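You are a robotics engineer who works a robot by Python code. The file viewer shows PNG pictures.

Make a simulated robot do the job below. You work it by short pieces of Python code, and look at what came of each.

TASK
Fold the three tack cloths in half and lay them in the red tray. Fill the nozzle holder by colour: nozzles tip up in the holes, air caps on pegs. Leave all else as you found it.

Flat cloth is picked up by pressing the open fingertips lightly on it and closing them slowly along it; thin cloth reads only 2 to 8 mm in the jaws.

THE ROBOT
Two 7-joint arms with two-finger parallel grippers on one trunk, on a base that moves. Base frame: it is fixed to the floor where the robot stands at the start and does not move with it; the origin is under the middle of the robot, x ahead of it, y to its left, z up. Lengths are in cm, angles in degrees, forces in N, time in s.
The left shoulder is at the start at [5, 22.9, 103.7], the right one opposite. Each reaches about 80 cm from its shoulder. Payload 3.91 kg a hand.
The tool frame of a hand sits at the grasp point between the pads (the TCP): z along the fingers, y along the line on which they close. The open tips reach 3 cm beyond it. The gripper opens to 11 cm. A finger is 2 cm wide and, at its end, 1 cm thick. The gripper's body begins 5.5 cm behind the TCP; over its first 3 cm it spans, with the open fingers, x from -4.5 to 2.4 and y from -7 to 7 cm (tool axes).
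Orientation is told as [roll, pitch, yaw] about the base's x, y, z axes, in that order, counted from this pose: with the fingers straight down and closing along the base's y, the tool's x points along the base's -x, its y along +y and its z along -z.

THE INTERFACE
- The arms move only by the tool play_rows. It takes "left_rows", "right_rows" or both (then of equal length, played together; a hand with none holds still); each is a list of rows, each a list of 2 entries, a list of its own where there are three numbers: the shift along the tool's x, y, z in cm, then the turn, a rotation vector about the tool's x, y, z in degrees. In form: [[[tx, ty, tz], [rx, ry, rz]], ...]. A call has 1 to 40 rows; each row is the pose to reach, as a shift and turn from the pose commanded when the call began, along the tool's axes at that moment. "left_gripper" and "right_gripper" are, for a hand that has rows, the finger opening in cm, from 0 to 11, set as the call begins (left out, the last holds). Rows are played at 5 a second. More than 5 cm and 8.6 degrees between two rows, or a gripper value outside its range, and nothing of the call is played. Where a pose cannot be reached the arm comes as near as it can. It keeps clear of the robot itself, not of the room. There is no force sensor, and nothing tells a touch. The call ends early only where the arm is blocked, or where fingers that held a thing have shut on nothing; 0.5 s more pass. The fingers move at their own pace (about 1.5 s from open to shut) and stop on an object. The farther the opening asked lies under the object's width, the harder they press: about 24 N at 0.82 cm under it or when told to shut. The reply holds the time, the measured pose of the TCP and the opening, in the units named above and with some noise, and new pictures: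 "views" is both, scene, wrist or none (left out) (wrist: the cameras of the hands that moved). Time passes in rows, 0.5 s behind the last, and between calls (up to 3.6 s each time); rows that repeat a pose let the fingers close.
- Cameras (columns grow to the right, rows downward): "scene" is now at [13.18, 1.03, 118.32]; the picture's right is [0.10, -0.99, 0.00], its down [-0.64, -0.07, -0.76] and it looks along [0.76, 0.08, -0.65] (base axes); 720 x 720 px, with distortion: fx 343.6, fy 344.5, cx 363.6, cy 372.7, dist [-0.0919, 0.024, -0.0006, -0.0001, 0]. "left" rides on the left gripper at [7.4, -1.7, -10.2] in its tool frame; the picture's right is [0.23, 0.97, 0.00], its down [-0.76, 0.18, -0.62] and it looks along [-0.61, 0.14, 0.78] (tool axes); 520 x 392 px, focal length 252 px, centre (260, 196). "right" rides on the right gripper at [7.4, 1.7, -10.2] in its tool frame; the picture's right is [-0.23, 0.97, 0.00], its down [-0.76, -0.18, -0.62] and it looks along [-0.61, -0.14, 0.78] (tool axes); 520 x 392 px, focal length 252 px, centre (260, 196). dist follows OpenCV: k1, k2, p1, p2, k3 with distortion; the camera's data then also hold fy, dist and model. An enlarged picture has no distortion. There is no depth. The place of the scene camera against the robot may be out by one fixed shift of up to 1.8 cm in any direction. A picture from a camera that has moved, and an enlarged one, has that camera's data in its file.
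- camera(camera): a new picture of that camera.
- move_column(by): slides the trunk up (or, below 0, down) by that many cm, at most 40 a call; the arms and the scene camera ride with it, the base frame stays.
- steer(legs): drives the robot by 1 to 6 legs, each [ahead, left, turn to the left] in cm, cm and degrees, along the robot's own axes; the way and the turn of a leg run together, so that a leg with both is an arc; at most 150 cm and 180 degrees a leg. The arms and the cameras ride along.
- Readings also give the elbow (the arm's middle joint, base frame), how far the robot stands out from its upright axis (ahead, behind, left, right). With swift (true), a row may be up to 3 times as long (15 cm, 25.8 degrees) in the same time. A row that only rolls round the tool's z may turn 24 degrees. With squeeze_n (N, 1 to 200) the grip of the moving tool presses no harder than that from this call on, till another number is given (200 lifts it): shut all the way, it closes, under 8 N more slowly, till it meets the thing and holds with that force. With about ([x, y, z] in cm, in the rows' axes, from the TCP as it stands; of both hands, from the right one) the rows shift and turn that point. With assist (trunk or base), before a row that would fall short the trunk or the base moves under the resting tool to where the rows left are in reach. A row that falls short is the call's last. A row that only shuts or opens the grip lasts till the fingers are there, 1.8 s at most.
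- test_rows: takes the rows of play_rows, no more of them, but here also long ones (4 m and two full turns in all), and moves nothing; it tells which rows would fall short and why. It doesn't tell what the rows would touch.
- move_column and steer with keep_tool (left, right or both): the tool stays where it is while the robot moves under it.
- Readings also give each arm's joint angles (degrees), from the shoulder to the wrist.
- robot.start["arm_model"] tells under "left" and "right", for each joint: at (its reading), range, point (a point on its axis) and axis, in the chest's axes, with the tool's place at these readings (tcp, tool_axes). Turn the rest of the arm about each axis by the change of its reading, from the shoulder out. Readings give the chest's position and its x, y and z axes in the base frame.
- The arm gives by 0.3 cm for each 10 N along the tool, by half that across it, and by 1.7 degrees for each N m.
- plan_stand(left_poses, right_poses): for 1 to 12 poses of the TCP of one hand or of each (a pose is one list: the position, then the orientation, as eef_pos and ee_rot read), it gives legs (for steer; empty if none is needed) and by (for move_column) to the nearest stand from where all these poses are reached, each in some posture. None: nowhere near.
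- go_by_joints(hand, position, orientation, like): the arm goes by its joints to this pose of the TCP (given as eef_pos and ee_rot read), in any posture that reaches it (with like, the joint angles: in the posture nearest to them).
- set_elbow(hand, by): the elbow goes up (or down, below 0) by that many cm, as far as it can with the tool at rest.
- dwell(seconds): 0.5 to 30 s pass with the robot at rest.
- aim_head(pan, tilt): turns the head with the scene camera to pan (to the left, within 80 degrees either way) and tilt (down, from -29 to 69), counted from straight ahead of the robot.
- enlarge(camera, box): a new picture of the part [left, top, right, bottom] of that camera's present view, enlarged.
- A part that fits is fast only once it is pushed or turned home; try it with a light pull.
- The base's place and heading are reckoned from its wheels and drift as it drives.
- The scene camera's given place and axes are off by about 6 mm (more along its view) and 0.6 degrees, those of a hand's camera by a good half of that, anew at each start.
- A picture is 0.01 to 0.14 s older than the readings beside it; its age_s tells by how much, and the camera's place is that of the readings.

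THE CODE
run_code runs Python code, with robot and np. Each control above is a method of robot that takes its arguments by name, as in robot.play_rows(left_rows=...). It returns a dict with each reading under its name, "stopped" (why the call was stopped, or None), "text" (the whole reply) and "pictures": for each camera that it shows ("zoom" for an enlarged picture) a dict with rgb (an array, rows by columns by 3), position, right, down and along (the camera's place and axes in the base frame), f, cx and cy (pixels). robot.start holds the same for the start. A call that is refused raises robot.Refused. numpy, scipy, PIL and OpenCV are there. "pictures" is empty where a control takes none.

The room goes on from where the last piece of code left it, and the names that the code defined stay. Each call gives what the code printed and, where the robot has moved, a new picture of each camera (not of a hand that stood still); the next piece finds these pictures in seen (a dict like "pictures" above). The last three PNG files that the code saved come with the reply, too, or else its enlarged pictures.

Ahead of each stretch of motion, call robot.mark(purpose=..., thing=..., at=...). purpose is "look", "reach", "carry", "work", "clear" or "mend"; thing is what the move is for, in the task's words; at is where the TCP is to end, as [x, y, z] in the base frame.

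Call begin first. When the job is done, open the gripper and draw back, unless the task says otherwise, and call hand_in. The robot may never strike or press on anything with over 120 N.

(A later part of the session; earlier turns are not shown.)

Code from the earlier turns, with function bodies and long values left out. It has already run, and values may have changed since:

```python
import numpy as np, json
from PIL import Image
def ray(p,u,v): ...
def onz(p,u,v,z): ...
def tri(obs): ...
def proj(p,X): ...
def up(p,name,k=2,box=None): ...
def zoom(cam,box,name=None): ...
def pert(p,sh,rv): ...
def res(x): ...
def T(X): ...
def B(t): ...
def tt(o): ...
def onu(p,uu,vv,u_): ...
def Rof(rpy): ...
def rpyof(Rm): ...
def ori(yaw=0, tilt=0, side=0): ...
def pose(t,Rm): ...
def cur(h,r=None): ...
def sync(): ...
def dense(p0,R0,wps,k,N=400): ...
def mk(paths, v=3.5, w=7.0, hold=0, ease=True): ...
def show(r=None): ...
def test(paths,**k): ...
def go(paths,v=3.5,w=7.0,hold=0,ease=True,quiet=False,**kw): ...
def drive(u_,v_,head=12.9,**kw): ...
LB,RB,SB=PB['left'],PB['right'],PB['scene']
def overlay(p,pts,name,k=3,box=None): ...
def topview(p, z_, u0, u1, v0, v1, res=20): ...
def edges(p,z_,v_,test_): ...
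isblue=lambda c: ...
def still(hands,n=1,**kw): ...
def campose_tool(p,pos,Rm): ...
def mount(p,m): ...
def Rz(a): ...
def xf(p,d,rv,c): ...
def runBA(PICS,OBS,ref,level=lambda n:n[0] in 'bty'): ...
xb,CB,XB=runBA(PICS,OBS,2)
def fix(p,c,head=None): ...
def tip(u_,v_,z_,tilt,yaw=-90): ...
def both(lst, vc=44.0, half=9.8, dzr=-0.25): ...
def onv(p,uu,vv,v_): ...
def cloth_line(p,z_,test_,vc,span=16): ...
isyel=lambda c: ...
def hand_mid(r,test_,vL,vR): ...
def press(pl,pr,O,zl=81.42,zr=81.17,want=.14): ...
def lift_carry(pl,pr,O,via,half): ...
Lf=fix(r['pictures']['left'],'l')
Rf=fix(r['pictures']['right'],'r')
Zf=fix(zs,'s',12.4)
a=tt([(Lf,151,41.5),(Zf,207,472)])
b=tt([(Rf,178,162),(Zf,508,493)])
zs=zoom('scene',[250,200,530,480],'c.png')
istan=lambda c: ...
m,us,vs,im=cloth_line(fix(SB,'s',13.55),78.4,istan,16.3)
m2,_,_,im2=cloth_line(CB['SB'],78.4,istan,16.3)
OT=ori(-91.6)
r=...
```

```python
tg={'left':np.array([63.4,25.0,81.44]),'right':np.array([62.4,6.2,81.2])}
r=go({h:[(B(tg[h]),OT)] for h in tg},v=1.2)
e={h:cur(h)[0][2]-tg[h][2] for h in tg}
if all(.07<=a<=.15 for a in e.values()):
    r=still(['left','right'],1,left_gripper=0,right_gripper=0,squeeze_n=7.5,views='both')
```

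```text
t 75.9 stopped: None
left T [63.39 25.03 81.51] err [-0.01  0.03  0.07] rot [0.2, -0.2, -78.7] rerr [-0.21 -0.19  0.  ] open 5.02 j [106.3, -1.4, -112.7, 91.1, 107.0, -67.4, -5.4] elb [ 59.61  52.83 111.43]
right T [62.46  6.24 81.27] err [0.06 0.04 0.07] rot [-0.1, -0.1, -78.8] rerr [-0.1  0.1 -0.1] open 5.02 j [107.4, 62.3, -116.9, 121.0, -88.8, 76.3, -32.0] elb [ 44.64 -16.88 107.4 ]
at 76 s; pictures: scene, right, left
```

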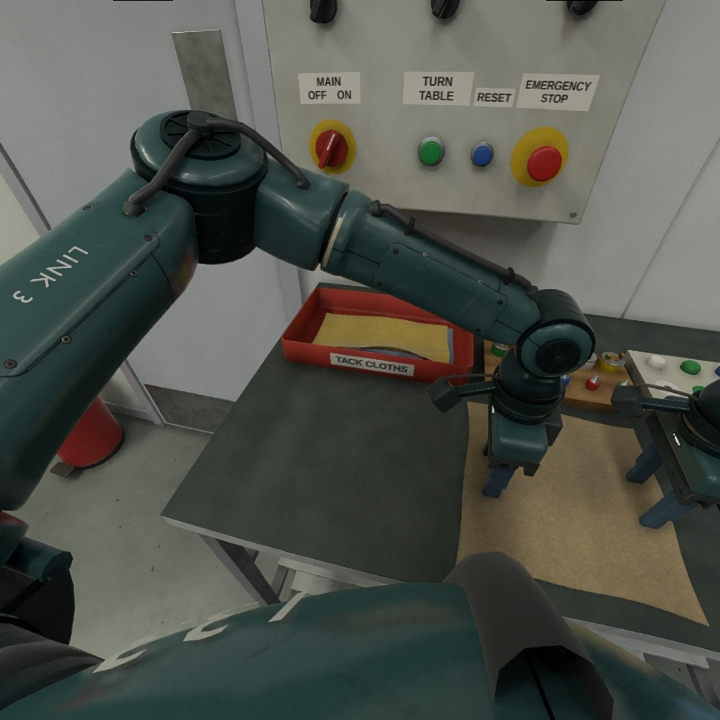

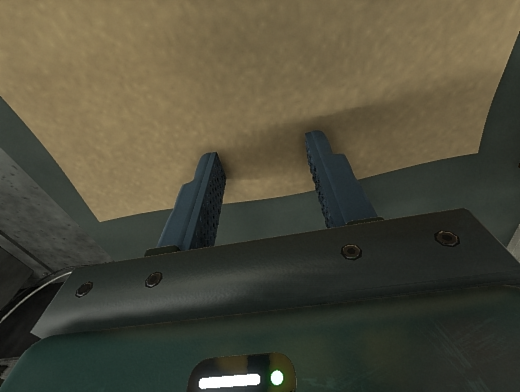

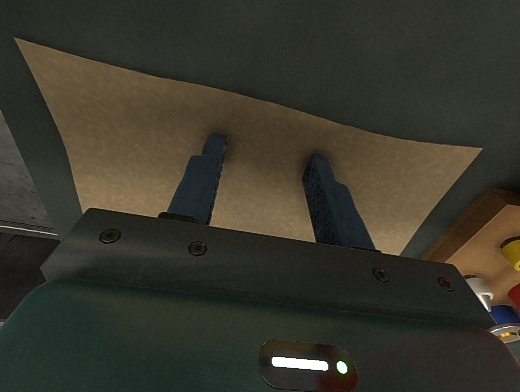

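```python
r=still(['left','right'],1,left_gripper=0,right_gripper=0,squeeze_n=7.5,views='both')
Lf=fix(r['pictures']['left'],'l');Rf=fix(r['pictures']['right'],'r')
Image.fromarray(np.hstack([topview(Lf,78.4,46.5,78,19,31)[0],topview(Rf,78.4,46.5,78,0,12)[0]])).save('a.png')
```

```text
t 81.0 stopped: None
left T [63.44 24.96 81.51] err [ 0.04 -0.04  0.07] rot [0.2, -0.1, -78.8] rerr [-0.11 -0.2  -0.1 ] open 0.0 j [106.1, -1.5, -112.6, 90.8, 106.9, -67.7, -5.5] elb [ 59.59  52.73 111.31]
right T [62.45  6.25 81.29] err [0.05 0.05 0.09] rot [-0.1, -0.3, -78.9] rerr [-0.3   0.11 -0.2 ] open 0.0 j [107.3, 62.2, -116.6, 121.1, -89.0, 76.6, -31.8] elb [ 44.68 -16.8  107.41]
at 81 s; pictures: scene, right, left, a.png
```

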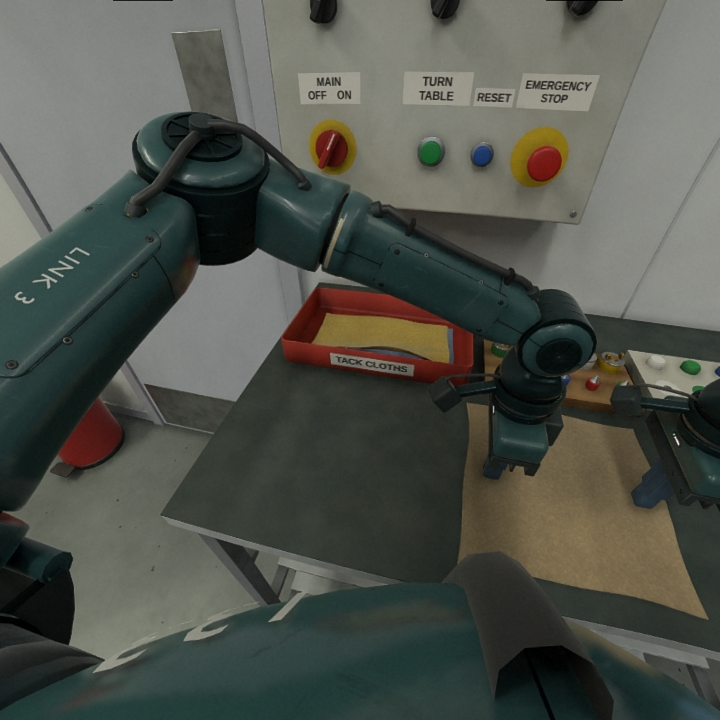

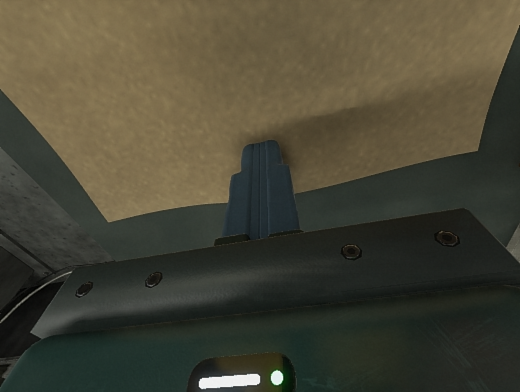

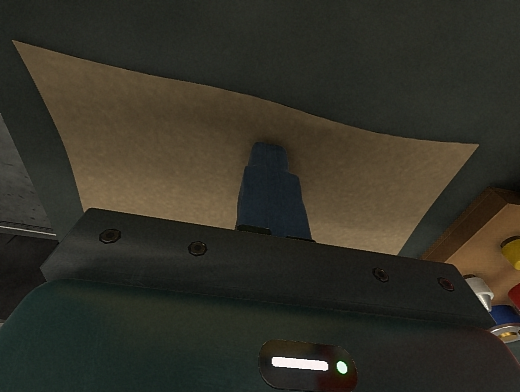

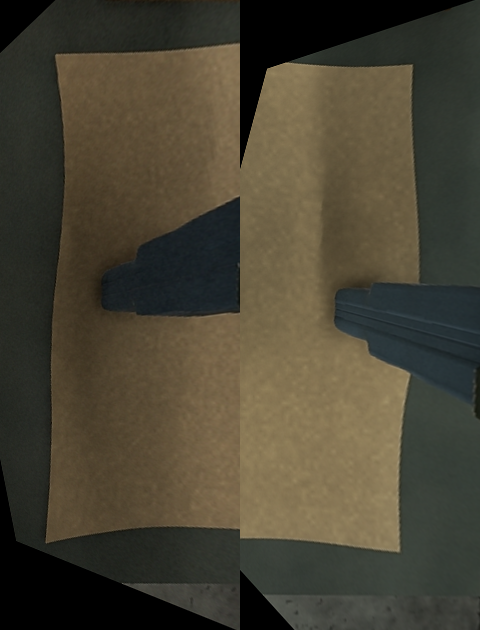

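```python
robot.mark(purpose='mend',thing='tan tack cloth',at=[float(a) for a in B([62.9,15.8,81.3])])
r=go({'left':[(B([63.3,25.1,82.6]),OT)],'right':[(B([62.5,6.2,82.4]),OT)]},ease=False,quiet=True)
tg={'left':np.array([63.3,25.4,81.35]),'right':np.array([62.6,6.0,81.12])}
r=go({h:[(B(tg[h]+[0,0,1.7]),OT),(B(tg[h]),OT)] for h in tg},v=.5,left_gripper=7.0,right_gripper=7.0,squeeze_n=200,views='both')
Lf=fix(r['pictures']['left'],'l');Rf=fix(r['pictures']['right'],'r')
Image.fromarray(np.hstack([topview(Lf,78.4,46.5,78,19,31)[0],topview(Rf,78.4,46.5,78,0,12)[0]])).save('a.png')
```

```text
t 83.3 stopped: None
left T [63.29 25.4  81.54] err [-0.01  0.    0.19] rot [0.3, -0.1, -78.7] rerr [-0.11 -0.3   0.  ] open 7.0 j [106.5, -0.9, -113.1, 91.8, 106.9, -67.0, -5.2] elb [ 59.57  53.15 111.62]
right T [62.64  6.   81.33] err [ 0.04 -0.    0.21] rot [0.0, -0.4, -78.8] rerr [-0.4   0.01 -0.1 ] open 7.0 j [106.7, 62.4, -116.1, 120.5, -89.2, 76.8, -32.5] elb [ 44.66 -16.9  107.29]
at 83 s; pictures: scene, right, left, a.png
```

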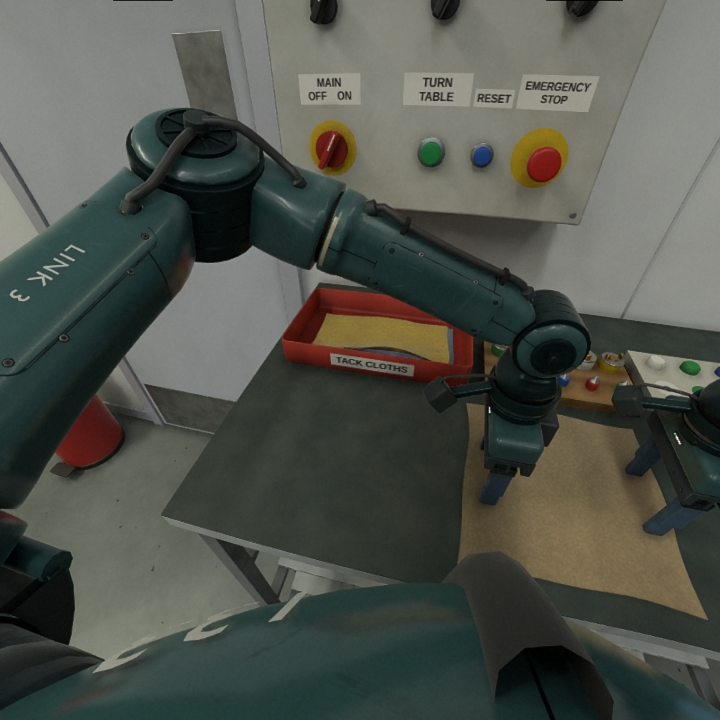

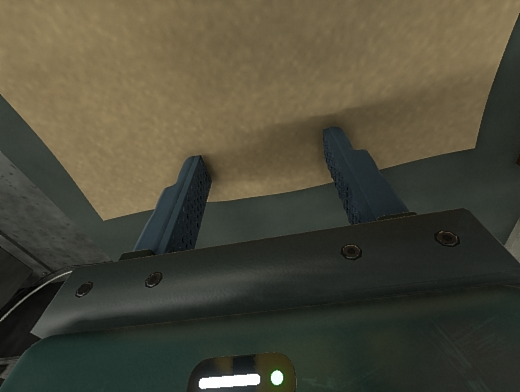

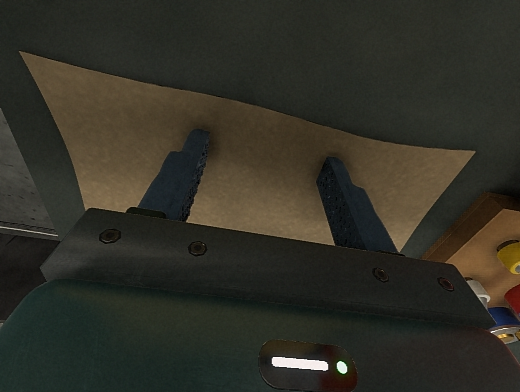

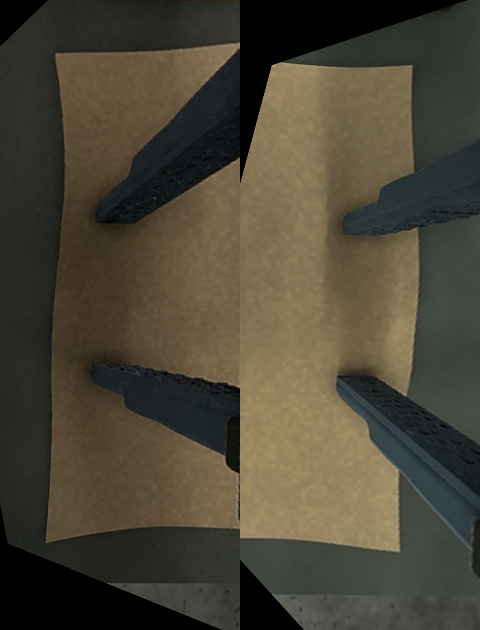

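```python
r=still(['left','right'],1,left_gripper=0,right_gripper=0,squeeze_n=7.5,views='both')
Lf=fix(r['pictures']['left'],'l');Rf=fix(r['pictures']['right'],'r')
Image.fromarray(np.hstack([topview(Lf,78.4,46.5,78,19,31)[0],topview(Rf,78.4,46.5,78,0,12)[0]])).save('a.png')
```

```text
t 88.8 stopped: None
left T [63.31 25.36 81.53] err [ 0.01 -0.04  0.18] rot [0.1, -0.3, -78.8] rerr [-0.3  -0.09 -0.1 ] open 0.26 j [106.1, -0.7, -112.7, 91.7, 106.7, -67.3, -5.4] elb [ 59.57  53.23 111.4 ]
right T [62.57  6.09 81.36] err [-0.03  0.09  0.24] rot [0.1, -0.1, -78.8] rerr [-0.1 -0.1 -0.1] open 0.73 j [106.4, 62.7, -115.7, 120.8, -89.2, 76.8, -32.4] elb [ 44.53 -16.96 107.19]
at 89 s; pictures: scene, right, left, a.png
```

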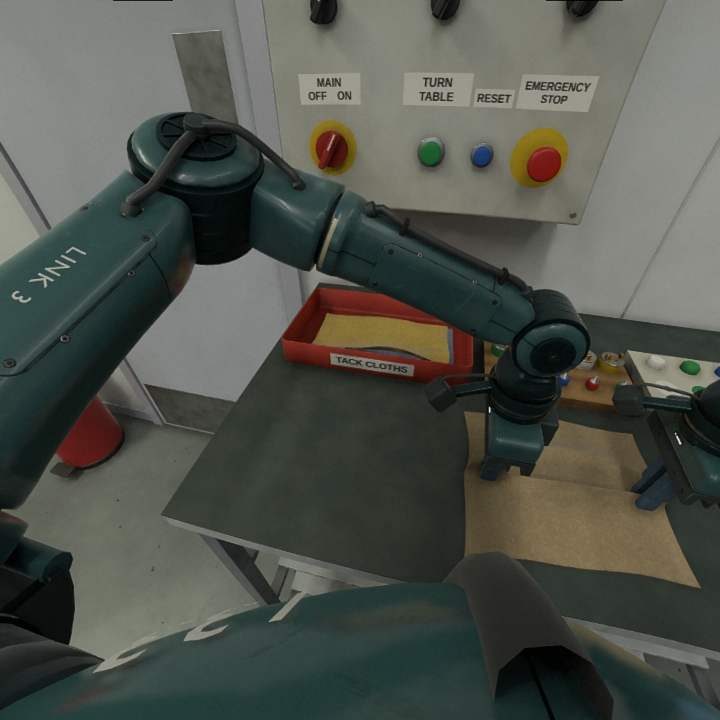

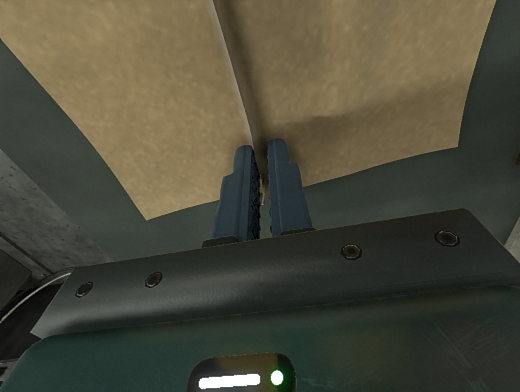

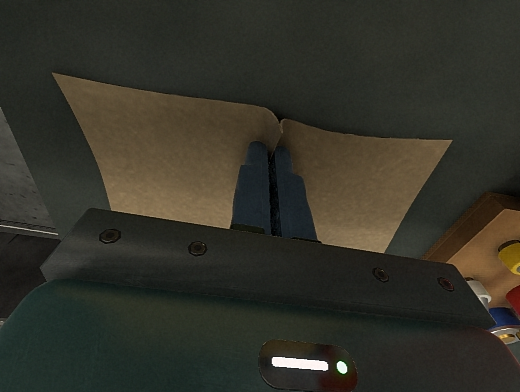

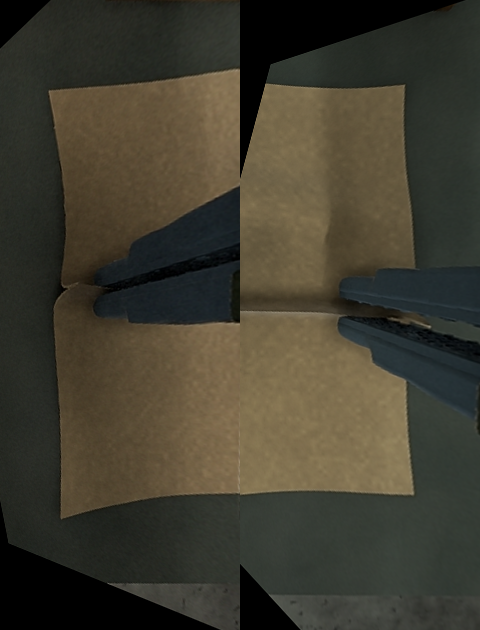

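```python
r=still(['left','right'],1,left_gripper=0,right_gripper=0,squeeze_n=20,views='both')
Lf=fix(r['pictures']['left'],'l');Rf=fix(r['pictures']['right'],'r');Sf=fix(r['pictures']['scene'],'s',12.4)
Image.fromarray(np.hstack([topview(Lf,78.4,46.5,78,19,31)[0],topview(Rf,78.4,46.5,78,0,12)[0],topview(Sf,78.4,46.5,78,0,31)[0]])).save('a.png')
zr=zoom('right',[180,90,360,240],'b.png');zs=zoom('scene',[450,380,720,650],'c.png')
```

```text
t 89.8 stopped: None
left T [63.36 25.32 81.49] err [ 0.06 -0.08  0.14] rot [0.1, 0.1, -78.8] rerr [ 0.1 -0.1 -0.1] open 0.23 j [106.1, -1.1, -112.7, 91.3, 106.8, -67.7, -5.5] elb [ 59.63  53.03 111.39]
right T [62.65  6.24 81.54] err [0.05 0.24 0.42] rot [0.2, 0.3, -78.4] rerr [ 0.29 -0.21  0.3 ] open 0.33 j [106.4, 62.7, -115.4, 120.7, -89.0, 76.6, -32.9] elb [ 44.53 -16.96 107.19]
at 90 s; pictures: scene, right, a.png, b.png, c.png
```

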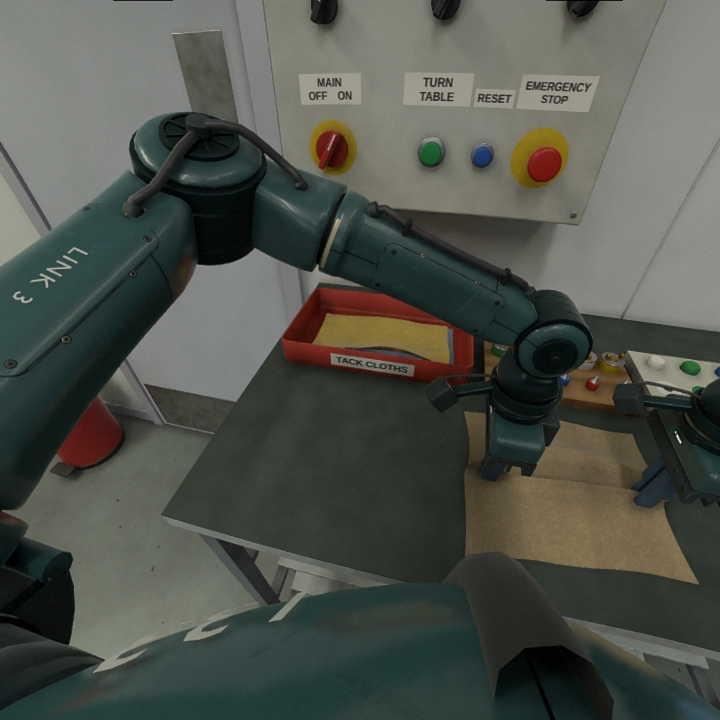

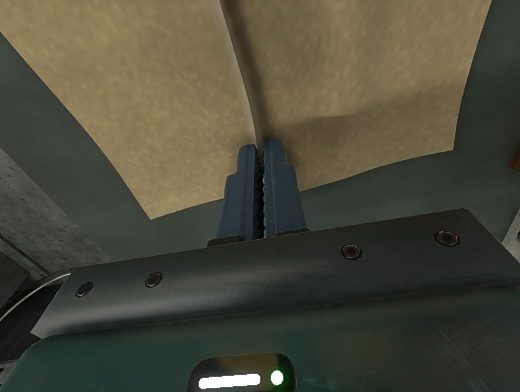

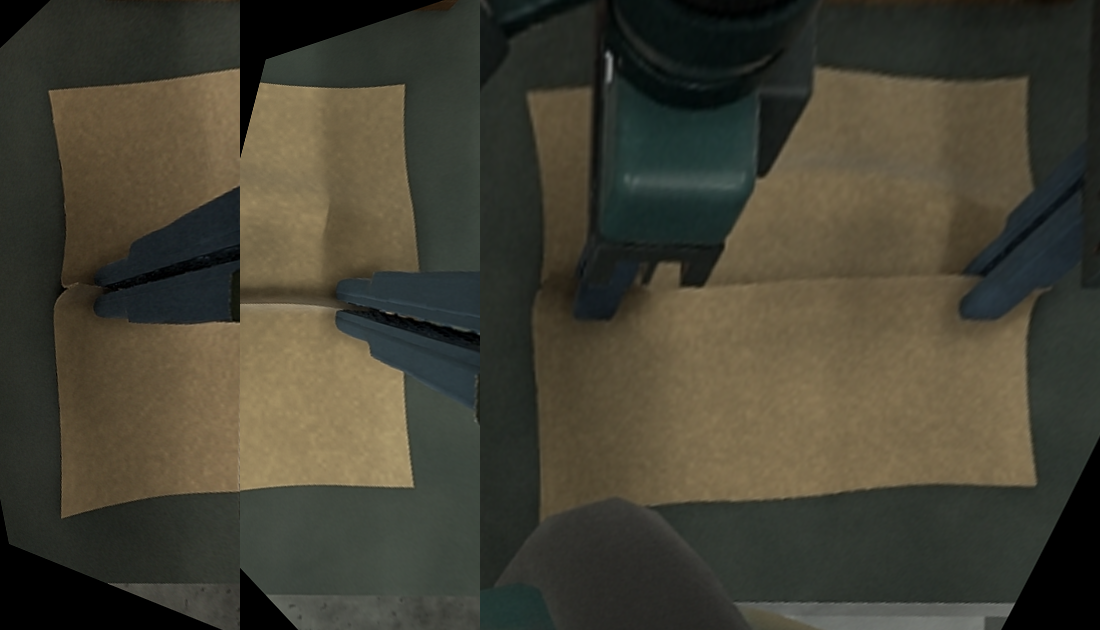

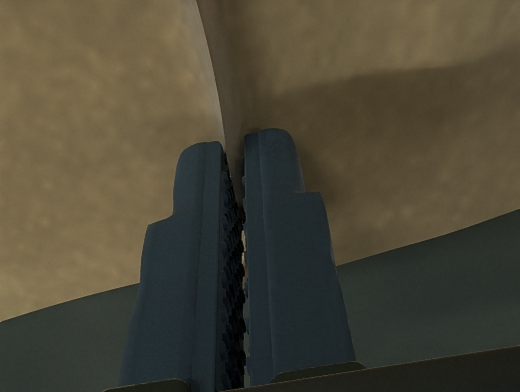

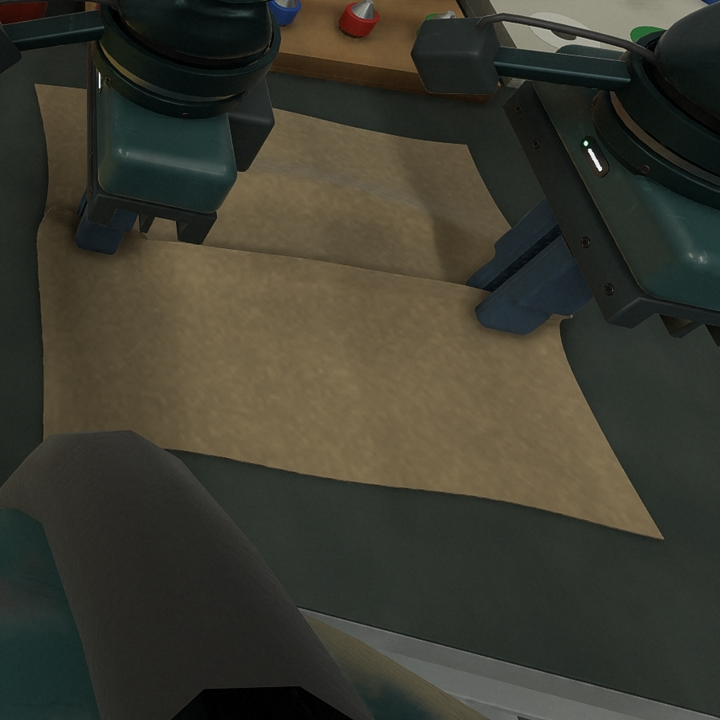

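```python
robot.mark(purpose='work',thing='tan tack cloth',at=[float(a) for a in B([63.3,15.8,96.5])])
r=go({'left':[(B([63.3,25.4,88]),OT),tip(63.5,25.45,93.5,4)],'right':[(B([62.7,6.1,87.8]),OT),tip(63.2,6.1,93.25,4)]},v=2.2,views='both')
zs=zoom('scene',[440,300,720,580],'a.png');zr=zoom('right',[160,60,360,210],'b.png');zl=zoom('left',[180,30,380,180],'c.png')
```

```text
t 92.0 stopped: None
left T [63.32 25.37 96.54] err [ 0.03 -0.08  0.05] rot [3.8, -0.1, -77.3] rerr [-0.1  0.2 -0.2] open 0.23 j [120.3, 2.4, -101.1, 90.2, 116.8, -81.0, -6.8] elb [ 56.68  54.85 118.91]
right T [63.03  6.14 96.35] err [0.04 0.04 0.11] rot [3.9, 0.0, -77.2] rerr [ 0.   0.1 -0.1] open 0.26 j [123.4, 62.6, -105.9, 118.4, -73.4, 93.0, -36.1] elb [ 42.72 -16.84 111.9 ]
at 93 s; pictures: scene, right, left, a.png, b.png, c.png
```

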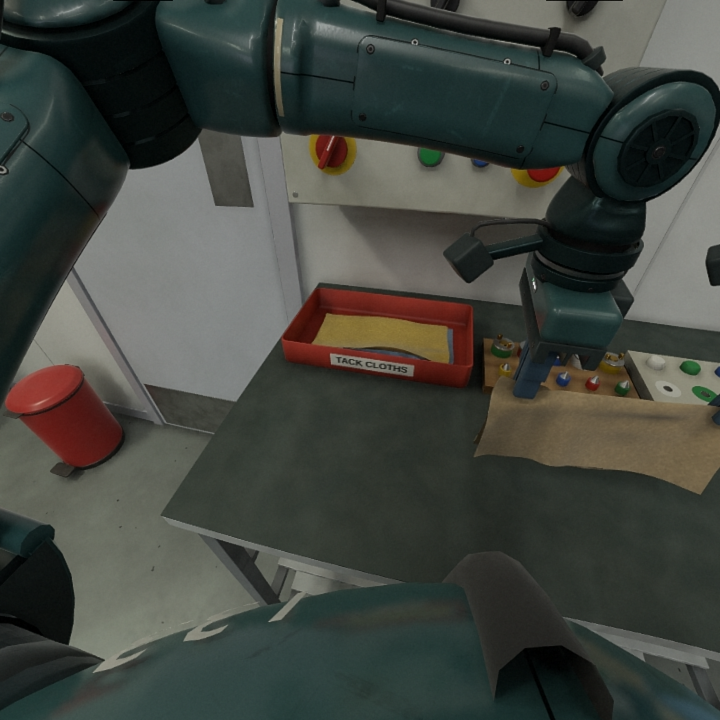

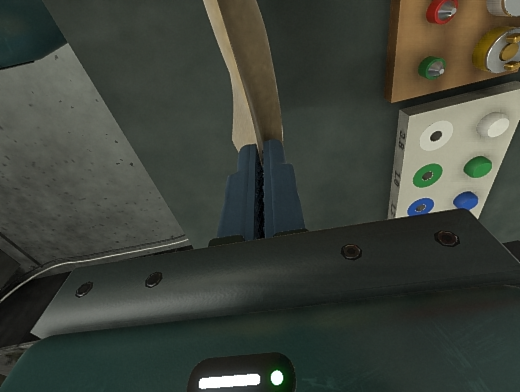

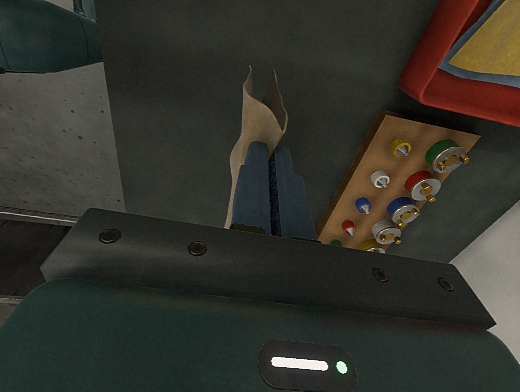

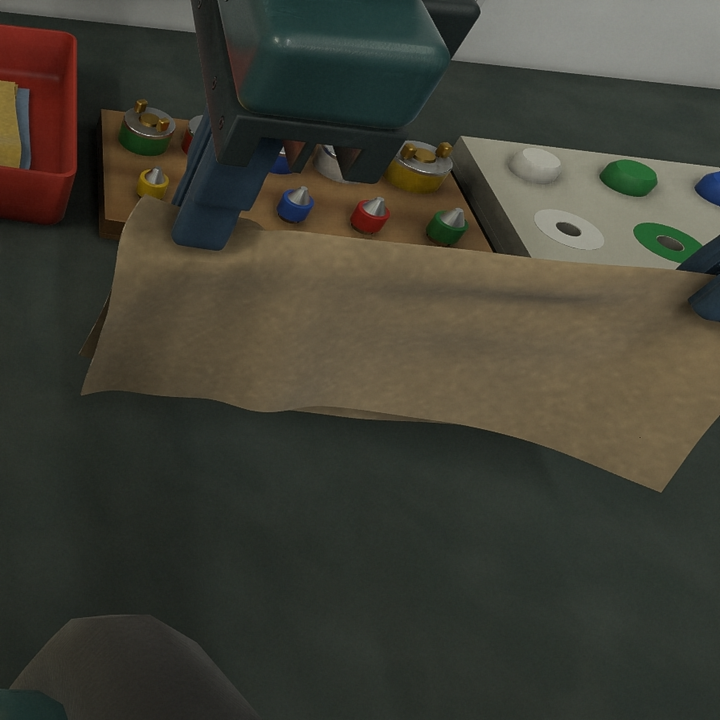

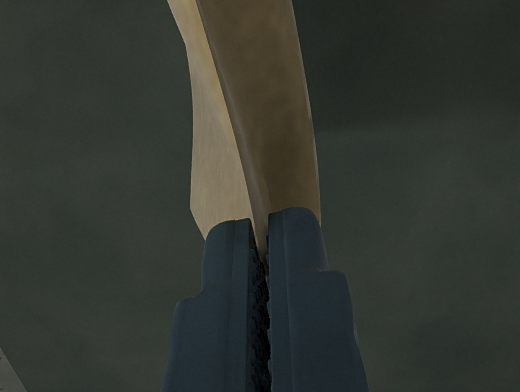

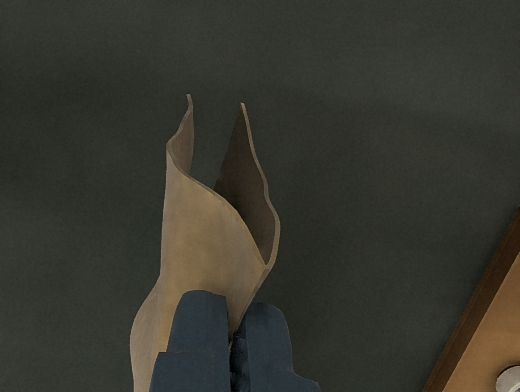

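```python
Zl=fix(zl,'l');Zr=fix(zr,'r');Zs=fix(zs,'s',12.4)
print('L near',tt([(Zl,189,94),(Zs,81,395)]),'L far',tt([(Zl,242,102),(Zs,79,355)]),'R near',tt([(Zr,191,208),(Zs,661,492)]))
```

```text
L near (array([62.63, 27.65, 81.15]), [0.02, 0.02]) L far (array([64.36, 27.99, 82.28]), [0.0, 0.0]) R near (array([60.73,  3.8 , 84.58]), [0.04, 0.04])
at 93 s; pictures: none, as the robot has not moved
```

```python
robot.mark(purpose='carry',thing='tan tack cloth',at=[float(a) for a in B([82.2,44,83.5])])
r=go(both([(66,96.3,14,28),(72,97.5,29,40),(80,97.5,44,44.2),(88,95.8,53,44.2),(94,93,55,44.2)],half=9.65,dzr=-.7),v=3.3,w=6.5,views='both')
zs=zoom('scene',[290,230,490,430],'c.png');up(r['pictures']['left'],'a.png');up(r['pictures']['right'],'b.png')
```

```text
t 96.9 stopped: None
left T [91.55 53.9  94.69] err [ 0.01  0.05 -0.03] rot [54.9, -0.1, -77.2] rerr [-0.1  0.1 -0.1] open 0.23 j [111.1, 38.2, -117.7, 88.7, 53.6, -45.7, -16.8] elb [ 53.95  73.31 111.9 ]
right T [91.53 34.6  94.01] err [-0.01  0.05 -0.01] rot [54.7, 0.1, -77.2] rerr [ 0.1  0.3 -0.1] open 0.26 j [107.7, 1.2, -116.3, 67.7, -120.6, 55.3, -4.9] elb [ 59.2   10.74 112.19]
at 97 s; pictures: scene, right, left, c.png, a.png, b.png
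```

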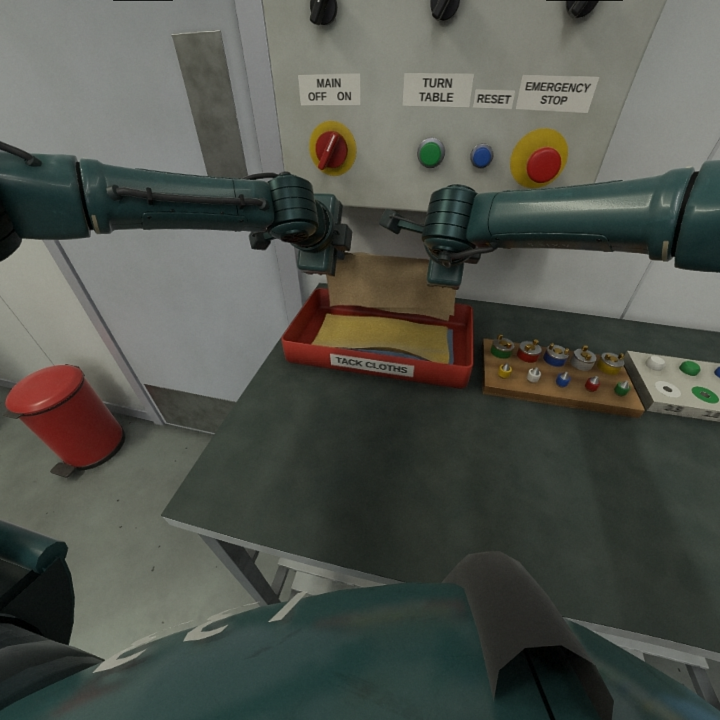

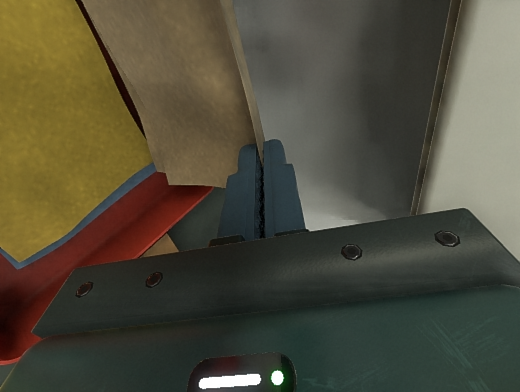

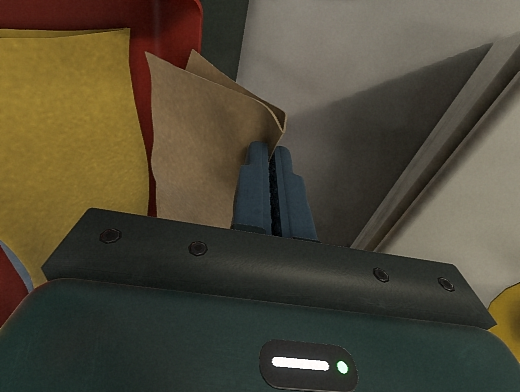

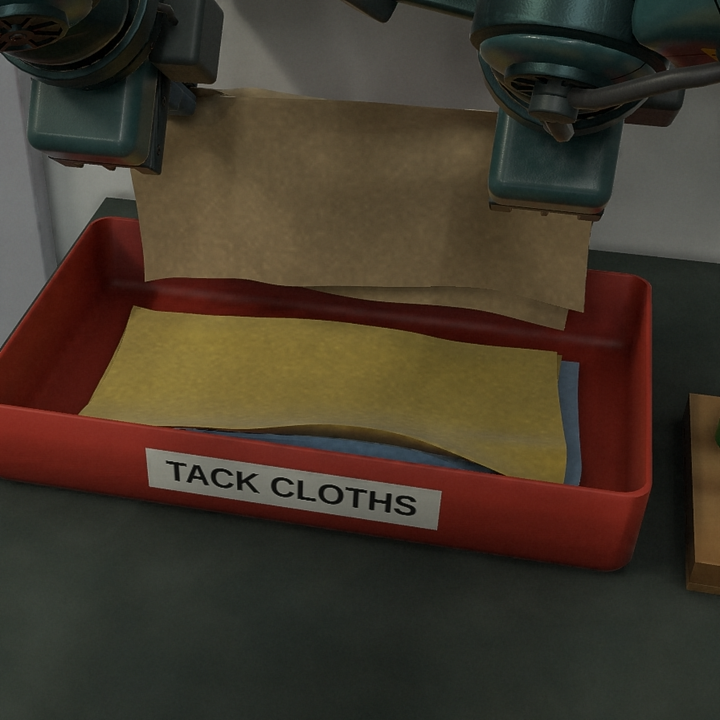

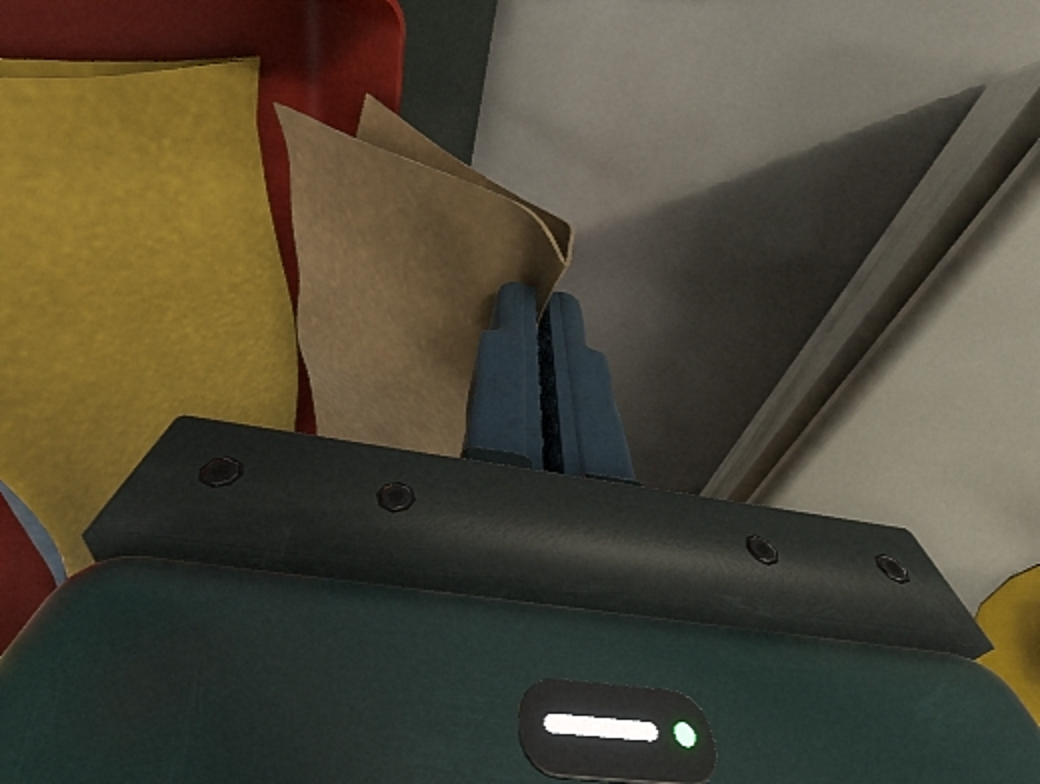

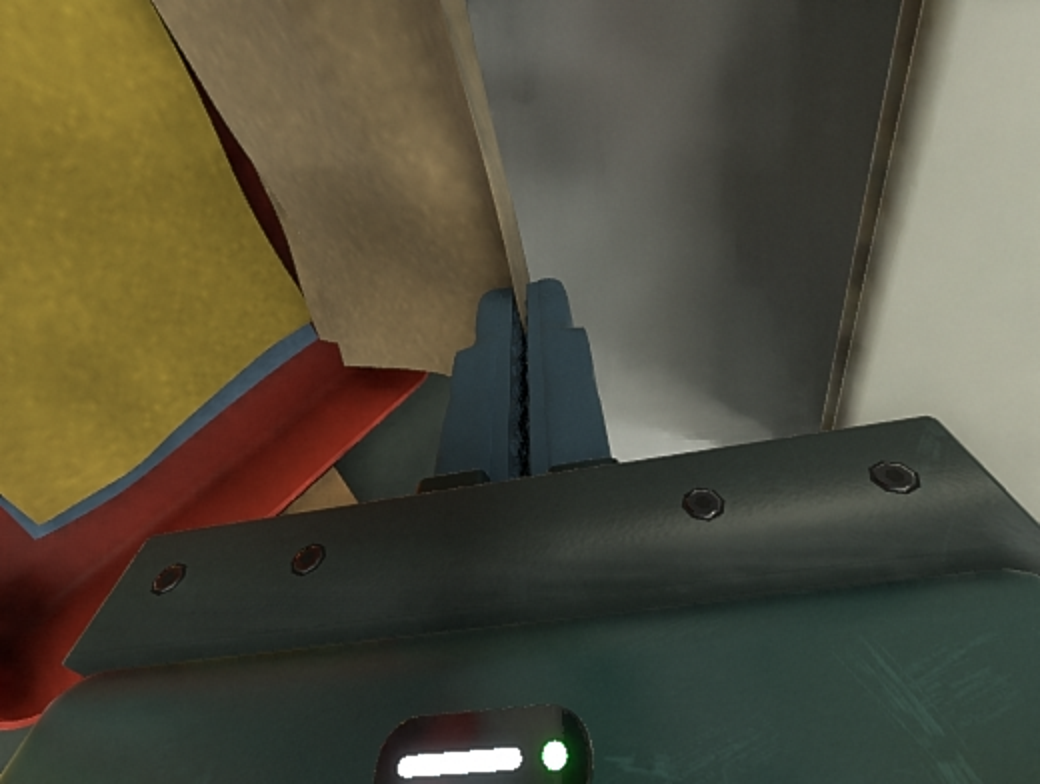

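```python
Lf=fix(r['pictures']['left'],'l');Rf=fix(r['pictures']['right'],'r');Zf=fix(zs,'s',12.4)
print(tt([(Lf,136.5,51),(Zf,145,282)]),tt([(Rf,171.5,182.5),(Zf,584,311)]),tt([(Rf,160,169.5),(Zf,565,330)]))
lay=[(93.7,91.3,55),(91.7,89.3,51),(87.9,85.4,37),(83.0,81.0,20)]
r=go(both(lay,vc=44.2,half=9.65,dzr=-.45),v=1.5,w=4.5,views='both')
zs=zoom('scene',[250,200,530,480],'c.png');up(r['pictures']['left'],'a.png');up(r['pictures']['right'],'b.png')
```

```text
(array([94.14, 56.25, 80.75]), [0.07, 0.07]) (array([92.58, 31.65, 83.18]), [0.1, 0.1]) (array([92.96, 32.42, 81.64]), [0.12, 0.12])
t 101.3 stopped: None
left T [82.01 53.82 83.86] err [ 0.03 -0.03  0.04] rot [20.0, 0.2, -77.3] rerr [ 0.2 -0.  -0.2] open 0.23 j [107.2, 38.5, -118.6, 90.1, 87.2, -59.8, -36.8] elb [ 54.38  73.39 110.19]
right T [81.99 34.6  83.44] err [0.02 0.05 0.07] rot [20.1, -0.1, -77.0] rerr [-0.1 -0.1  0.1] open 0.26 j [99.5, 3.3, -109.6, 69.4, -93.3, 67.4, -21.9] elb [ 60.09   9.73 108.11]
at 101 s; pictures: scene, right, left, c.png, a.png, b.png
```

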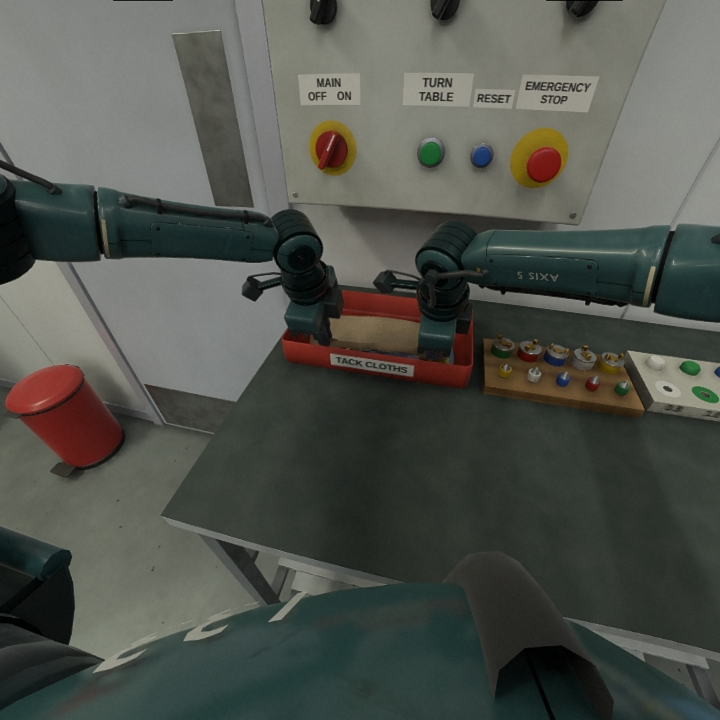

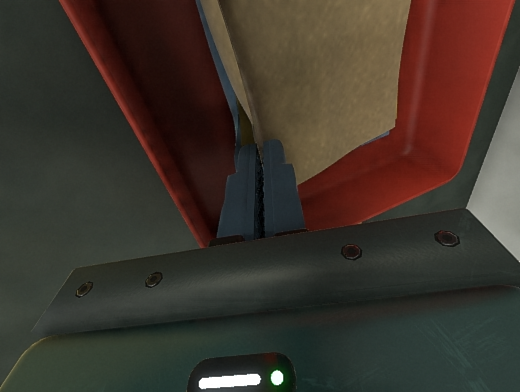

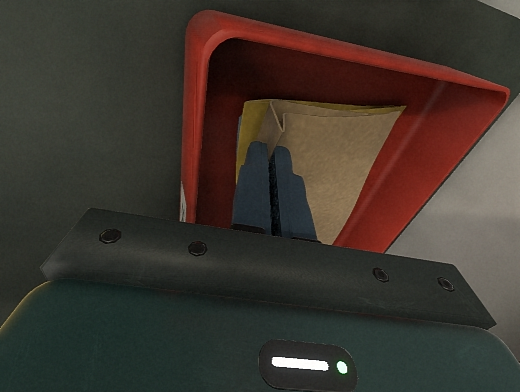

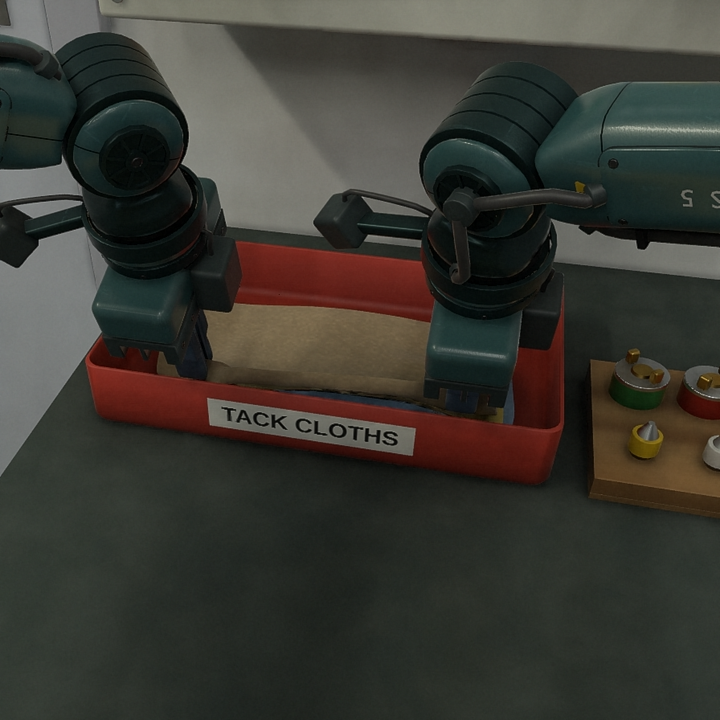

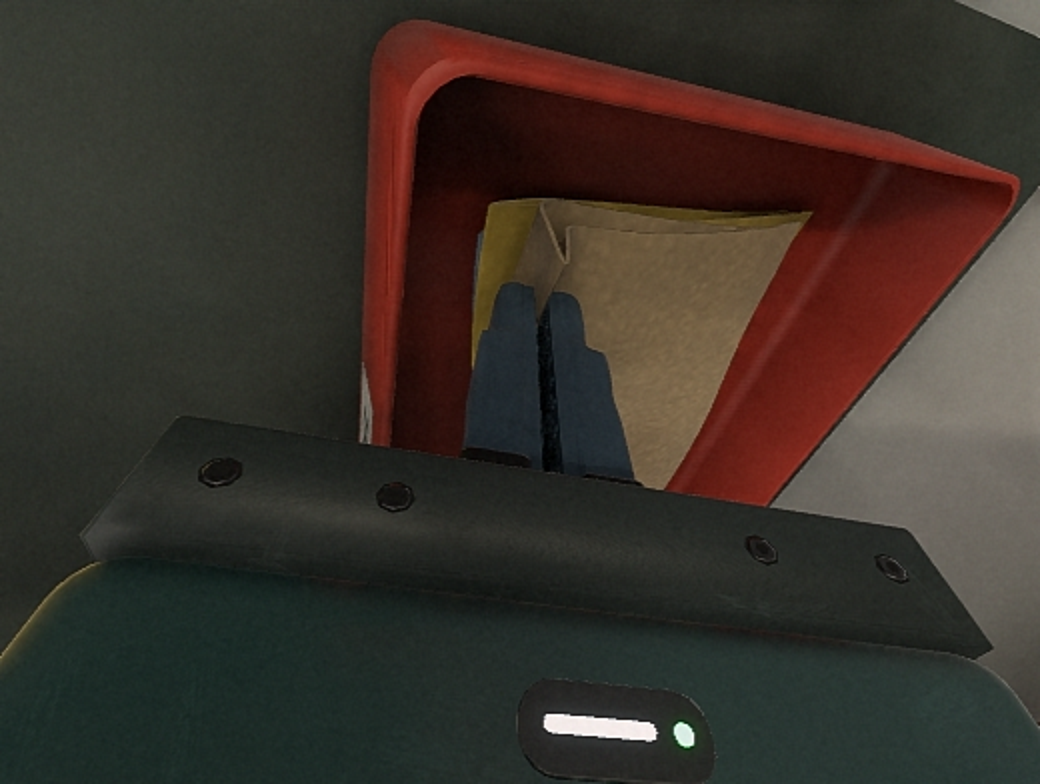

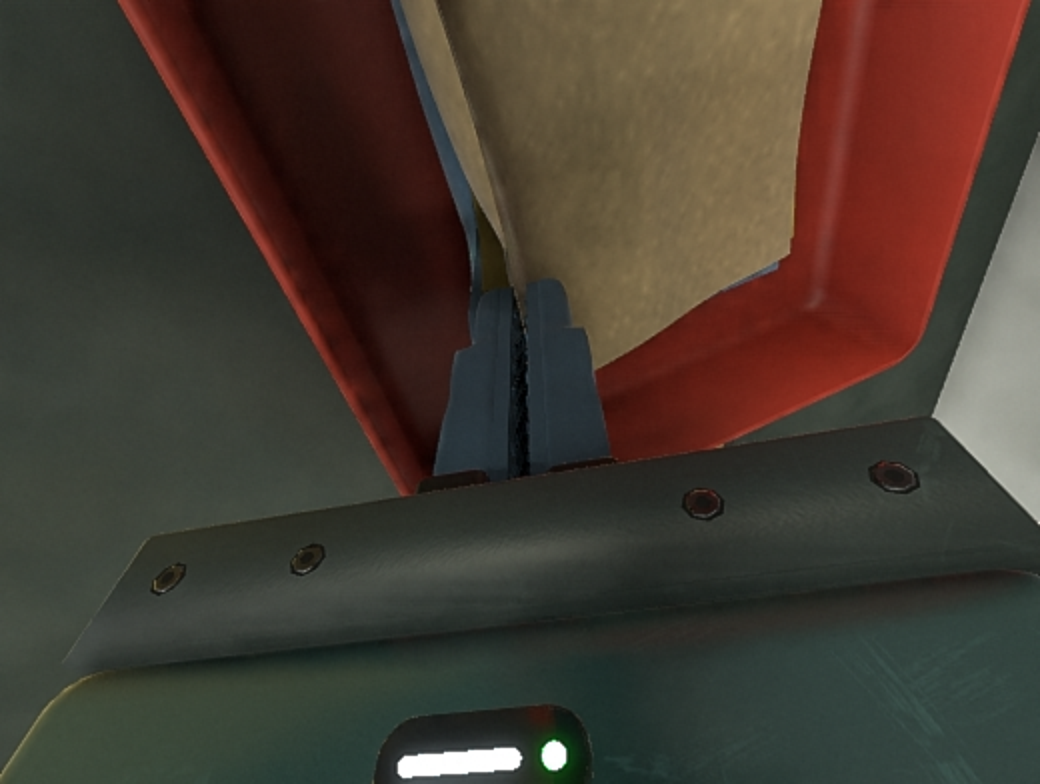

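```python
robot.mark(purpose='clear',thing='tan tack cloth',at=[float(a) for a in B([77,44,93])])
r=still(['left','right'],1,left_gripper=1.7,right_gripper=1.7,squeeze_n=200)
r=go(both([(81.9,81.9,20),(80.8,84.3,19),(77.5,90,11,44)],vc=44.2,half=9.65,dzr=-.35),v=1.6,views='both')
zs=zoom('scene',[280,250,480,450],'c.png');zl=zoom('left',[200,0,520,240],'a.png');zr=zoom('right',[180,0,500,240],'b.png')
PF=r['pictures']
```

```text
t 101.8 stopped: None
left T [82.01 53.82 83.77] err [ 0.03 -0.03 -0.05] rot [20.1, 0.1, -77.1] rerr [ 0.1 -0.1 -0. ] open 1.72 j [107.1, 38.4, -118.7, 90.1, 87.0, -59.8, -36.4] elb [ 54.36  73.41 110.09]
right T [82.01 34.56 83.43] err [0.03 0.01 0.06] rot [20.1, -0.1, -77.0] rerr [-0.1 -0.1  0.1] open 1.75 j [99.5, 3.4, -109.6, 69.5, -93.3, 67.4, -21.9] elb [ 60.06   9.64 108.1 ]
t 104.1 stopped: None
left T [76.99 53.66 92.94] err [ 0.06  0.01 -0.  ] rot [11.0, 0.1, -77.0] rerr [0.1 0.  0.1] open 1.72 j [117.6, 41.2, -114.2, 94.1, 101.7, -76.4, -40.6] elb [ 51.93  74.49 114.3 ]
right T [76.98 34.41 92.67] err [0.05 0.06 0.08] rot [11.0, -0.1, -76.8] rerr [-0.1 -0.   0.3] open 1.75 j [108.6, 6.4, -102.7, 74.4, -79.4, 80.7, -24.4] elb [ 58.9    8.16 113.11]
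at 104 s; pictures: scene, right, left, c.png, a.png, b.png
```

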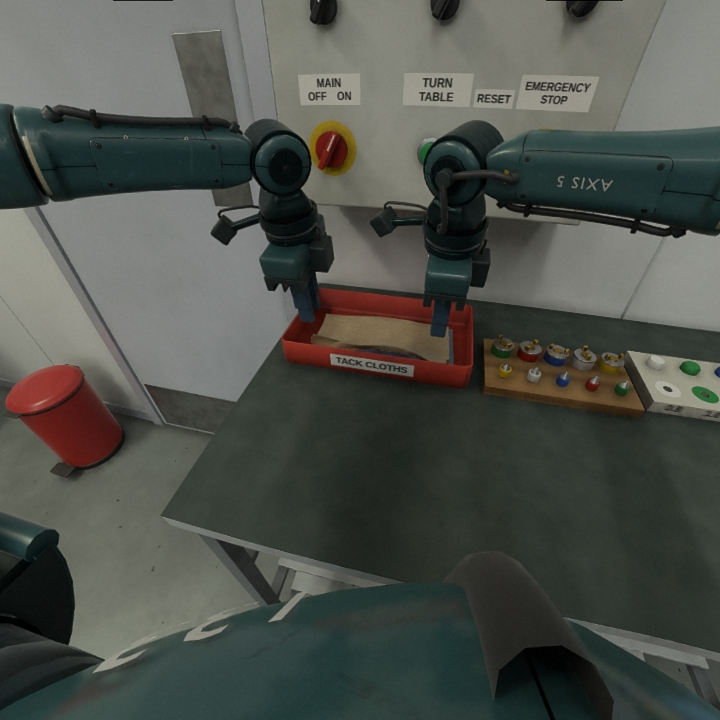

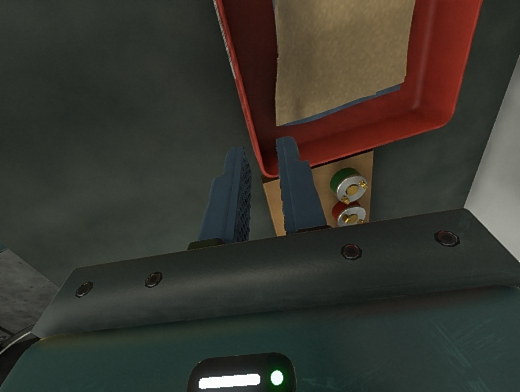

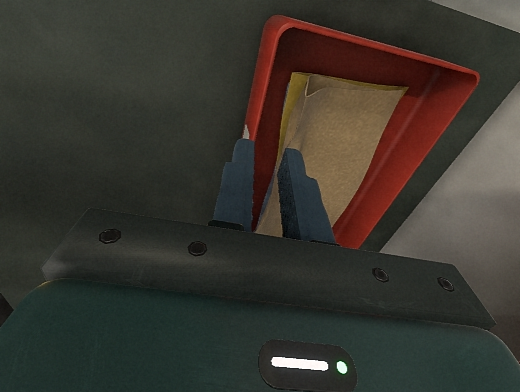

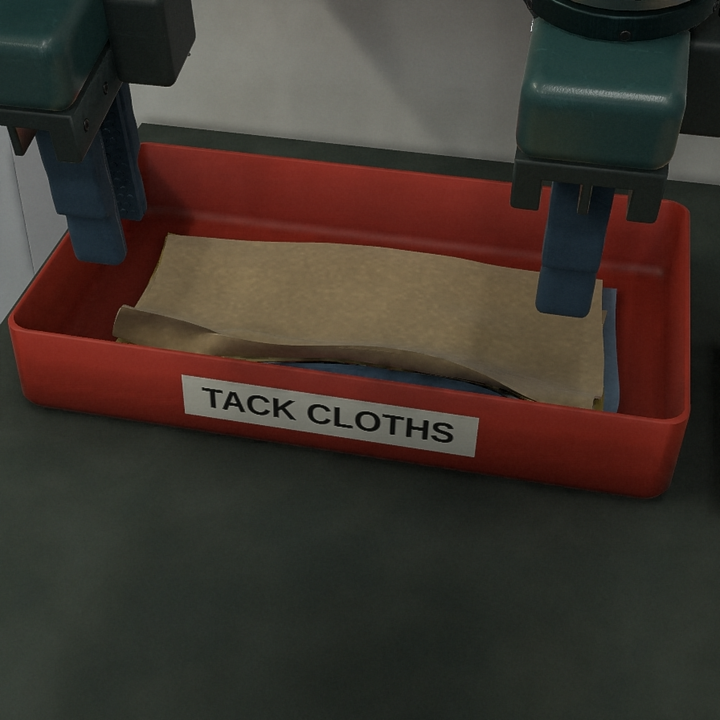

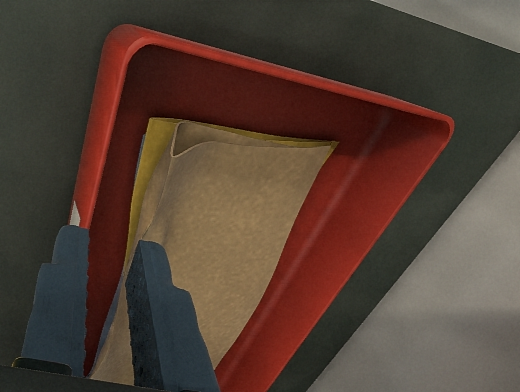

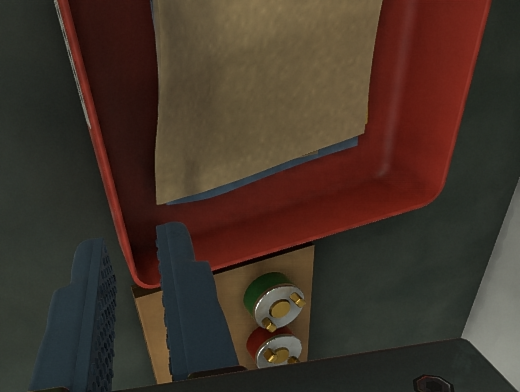

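```python
Zl=fix(zl,'l');Zr=fix(zr,'r');Zs=fix(zs,'s',12.4)
print('apex',tt([(Zl,172,155),(Zs,121,307)]),'foot',tt([(Zl,178,123),(Zs,113,334)]),'far corner',tt([(Zl,333,146),(Zs,168,235)]))
print('mid apex',[onv(Zs,215,333,v_) for v_ in(50,51)],tt([(Zl,150,238),(Zs,215,335)]))
print('R fold',T(onz(Zr,156,204,79.5)),'R far',T(onz(Zr,366,122,79.5)),T(onz(Zr,364,134,79.4)))
```

```text
apex (array([82.14, 55.51, 82.3 ]), [0.05, 0.05]) foot (array([82.99, 56.53, 79.83]), [0.06, 0.06]) far corner (array([93.77, 56.98, 79.14]), [0.02, 0.02])
mid apex [array([80.13, 50.  , 83.12]), array([83.17, 51.  , 80.73])] (array([82.57, 50.58, 81.4 ]), [0.31, 0.31])
R fold [80.56 31.59 79.5 ] R far [93.95 32.68 79.5 ] [93.99 31.95 79.4 ]
at 104 s; pictures: none, as the robot has not moved
```

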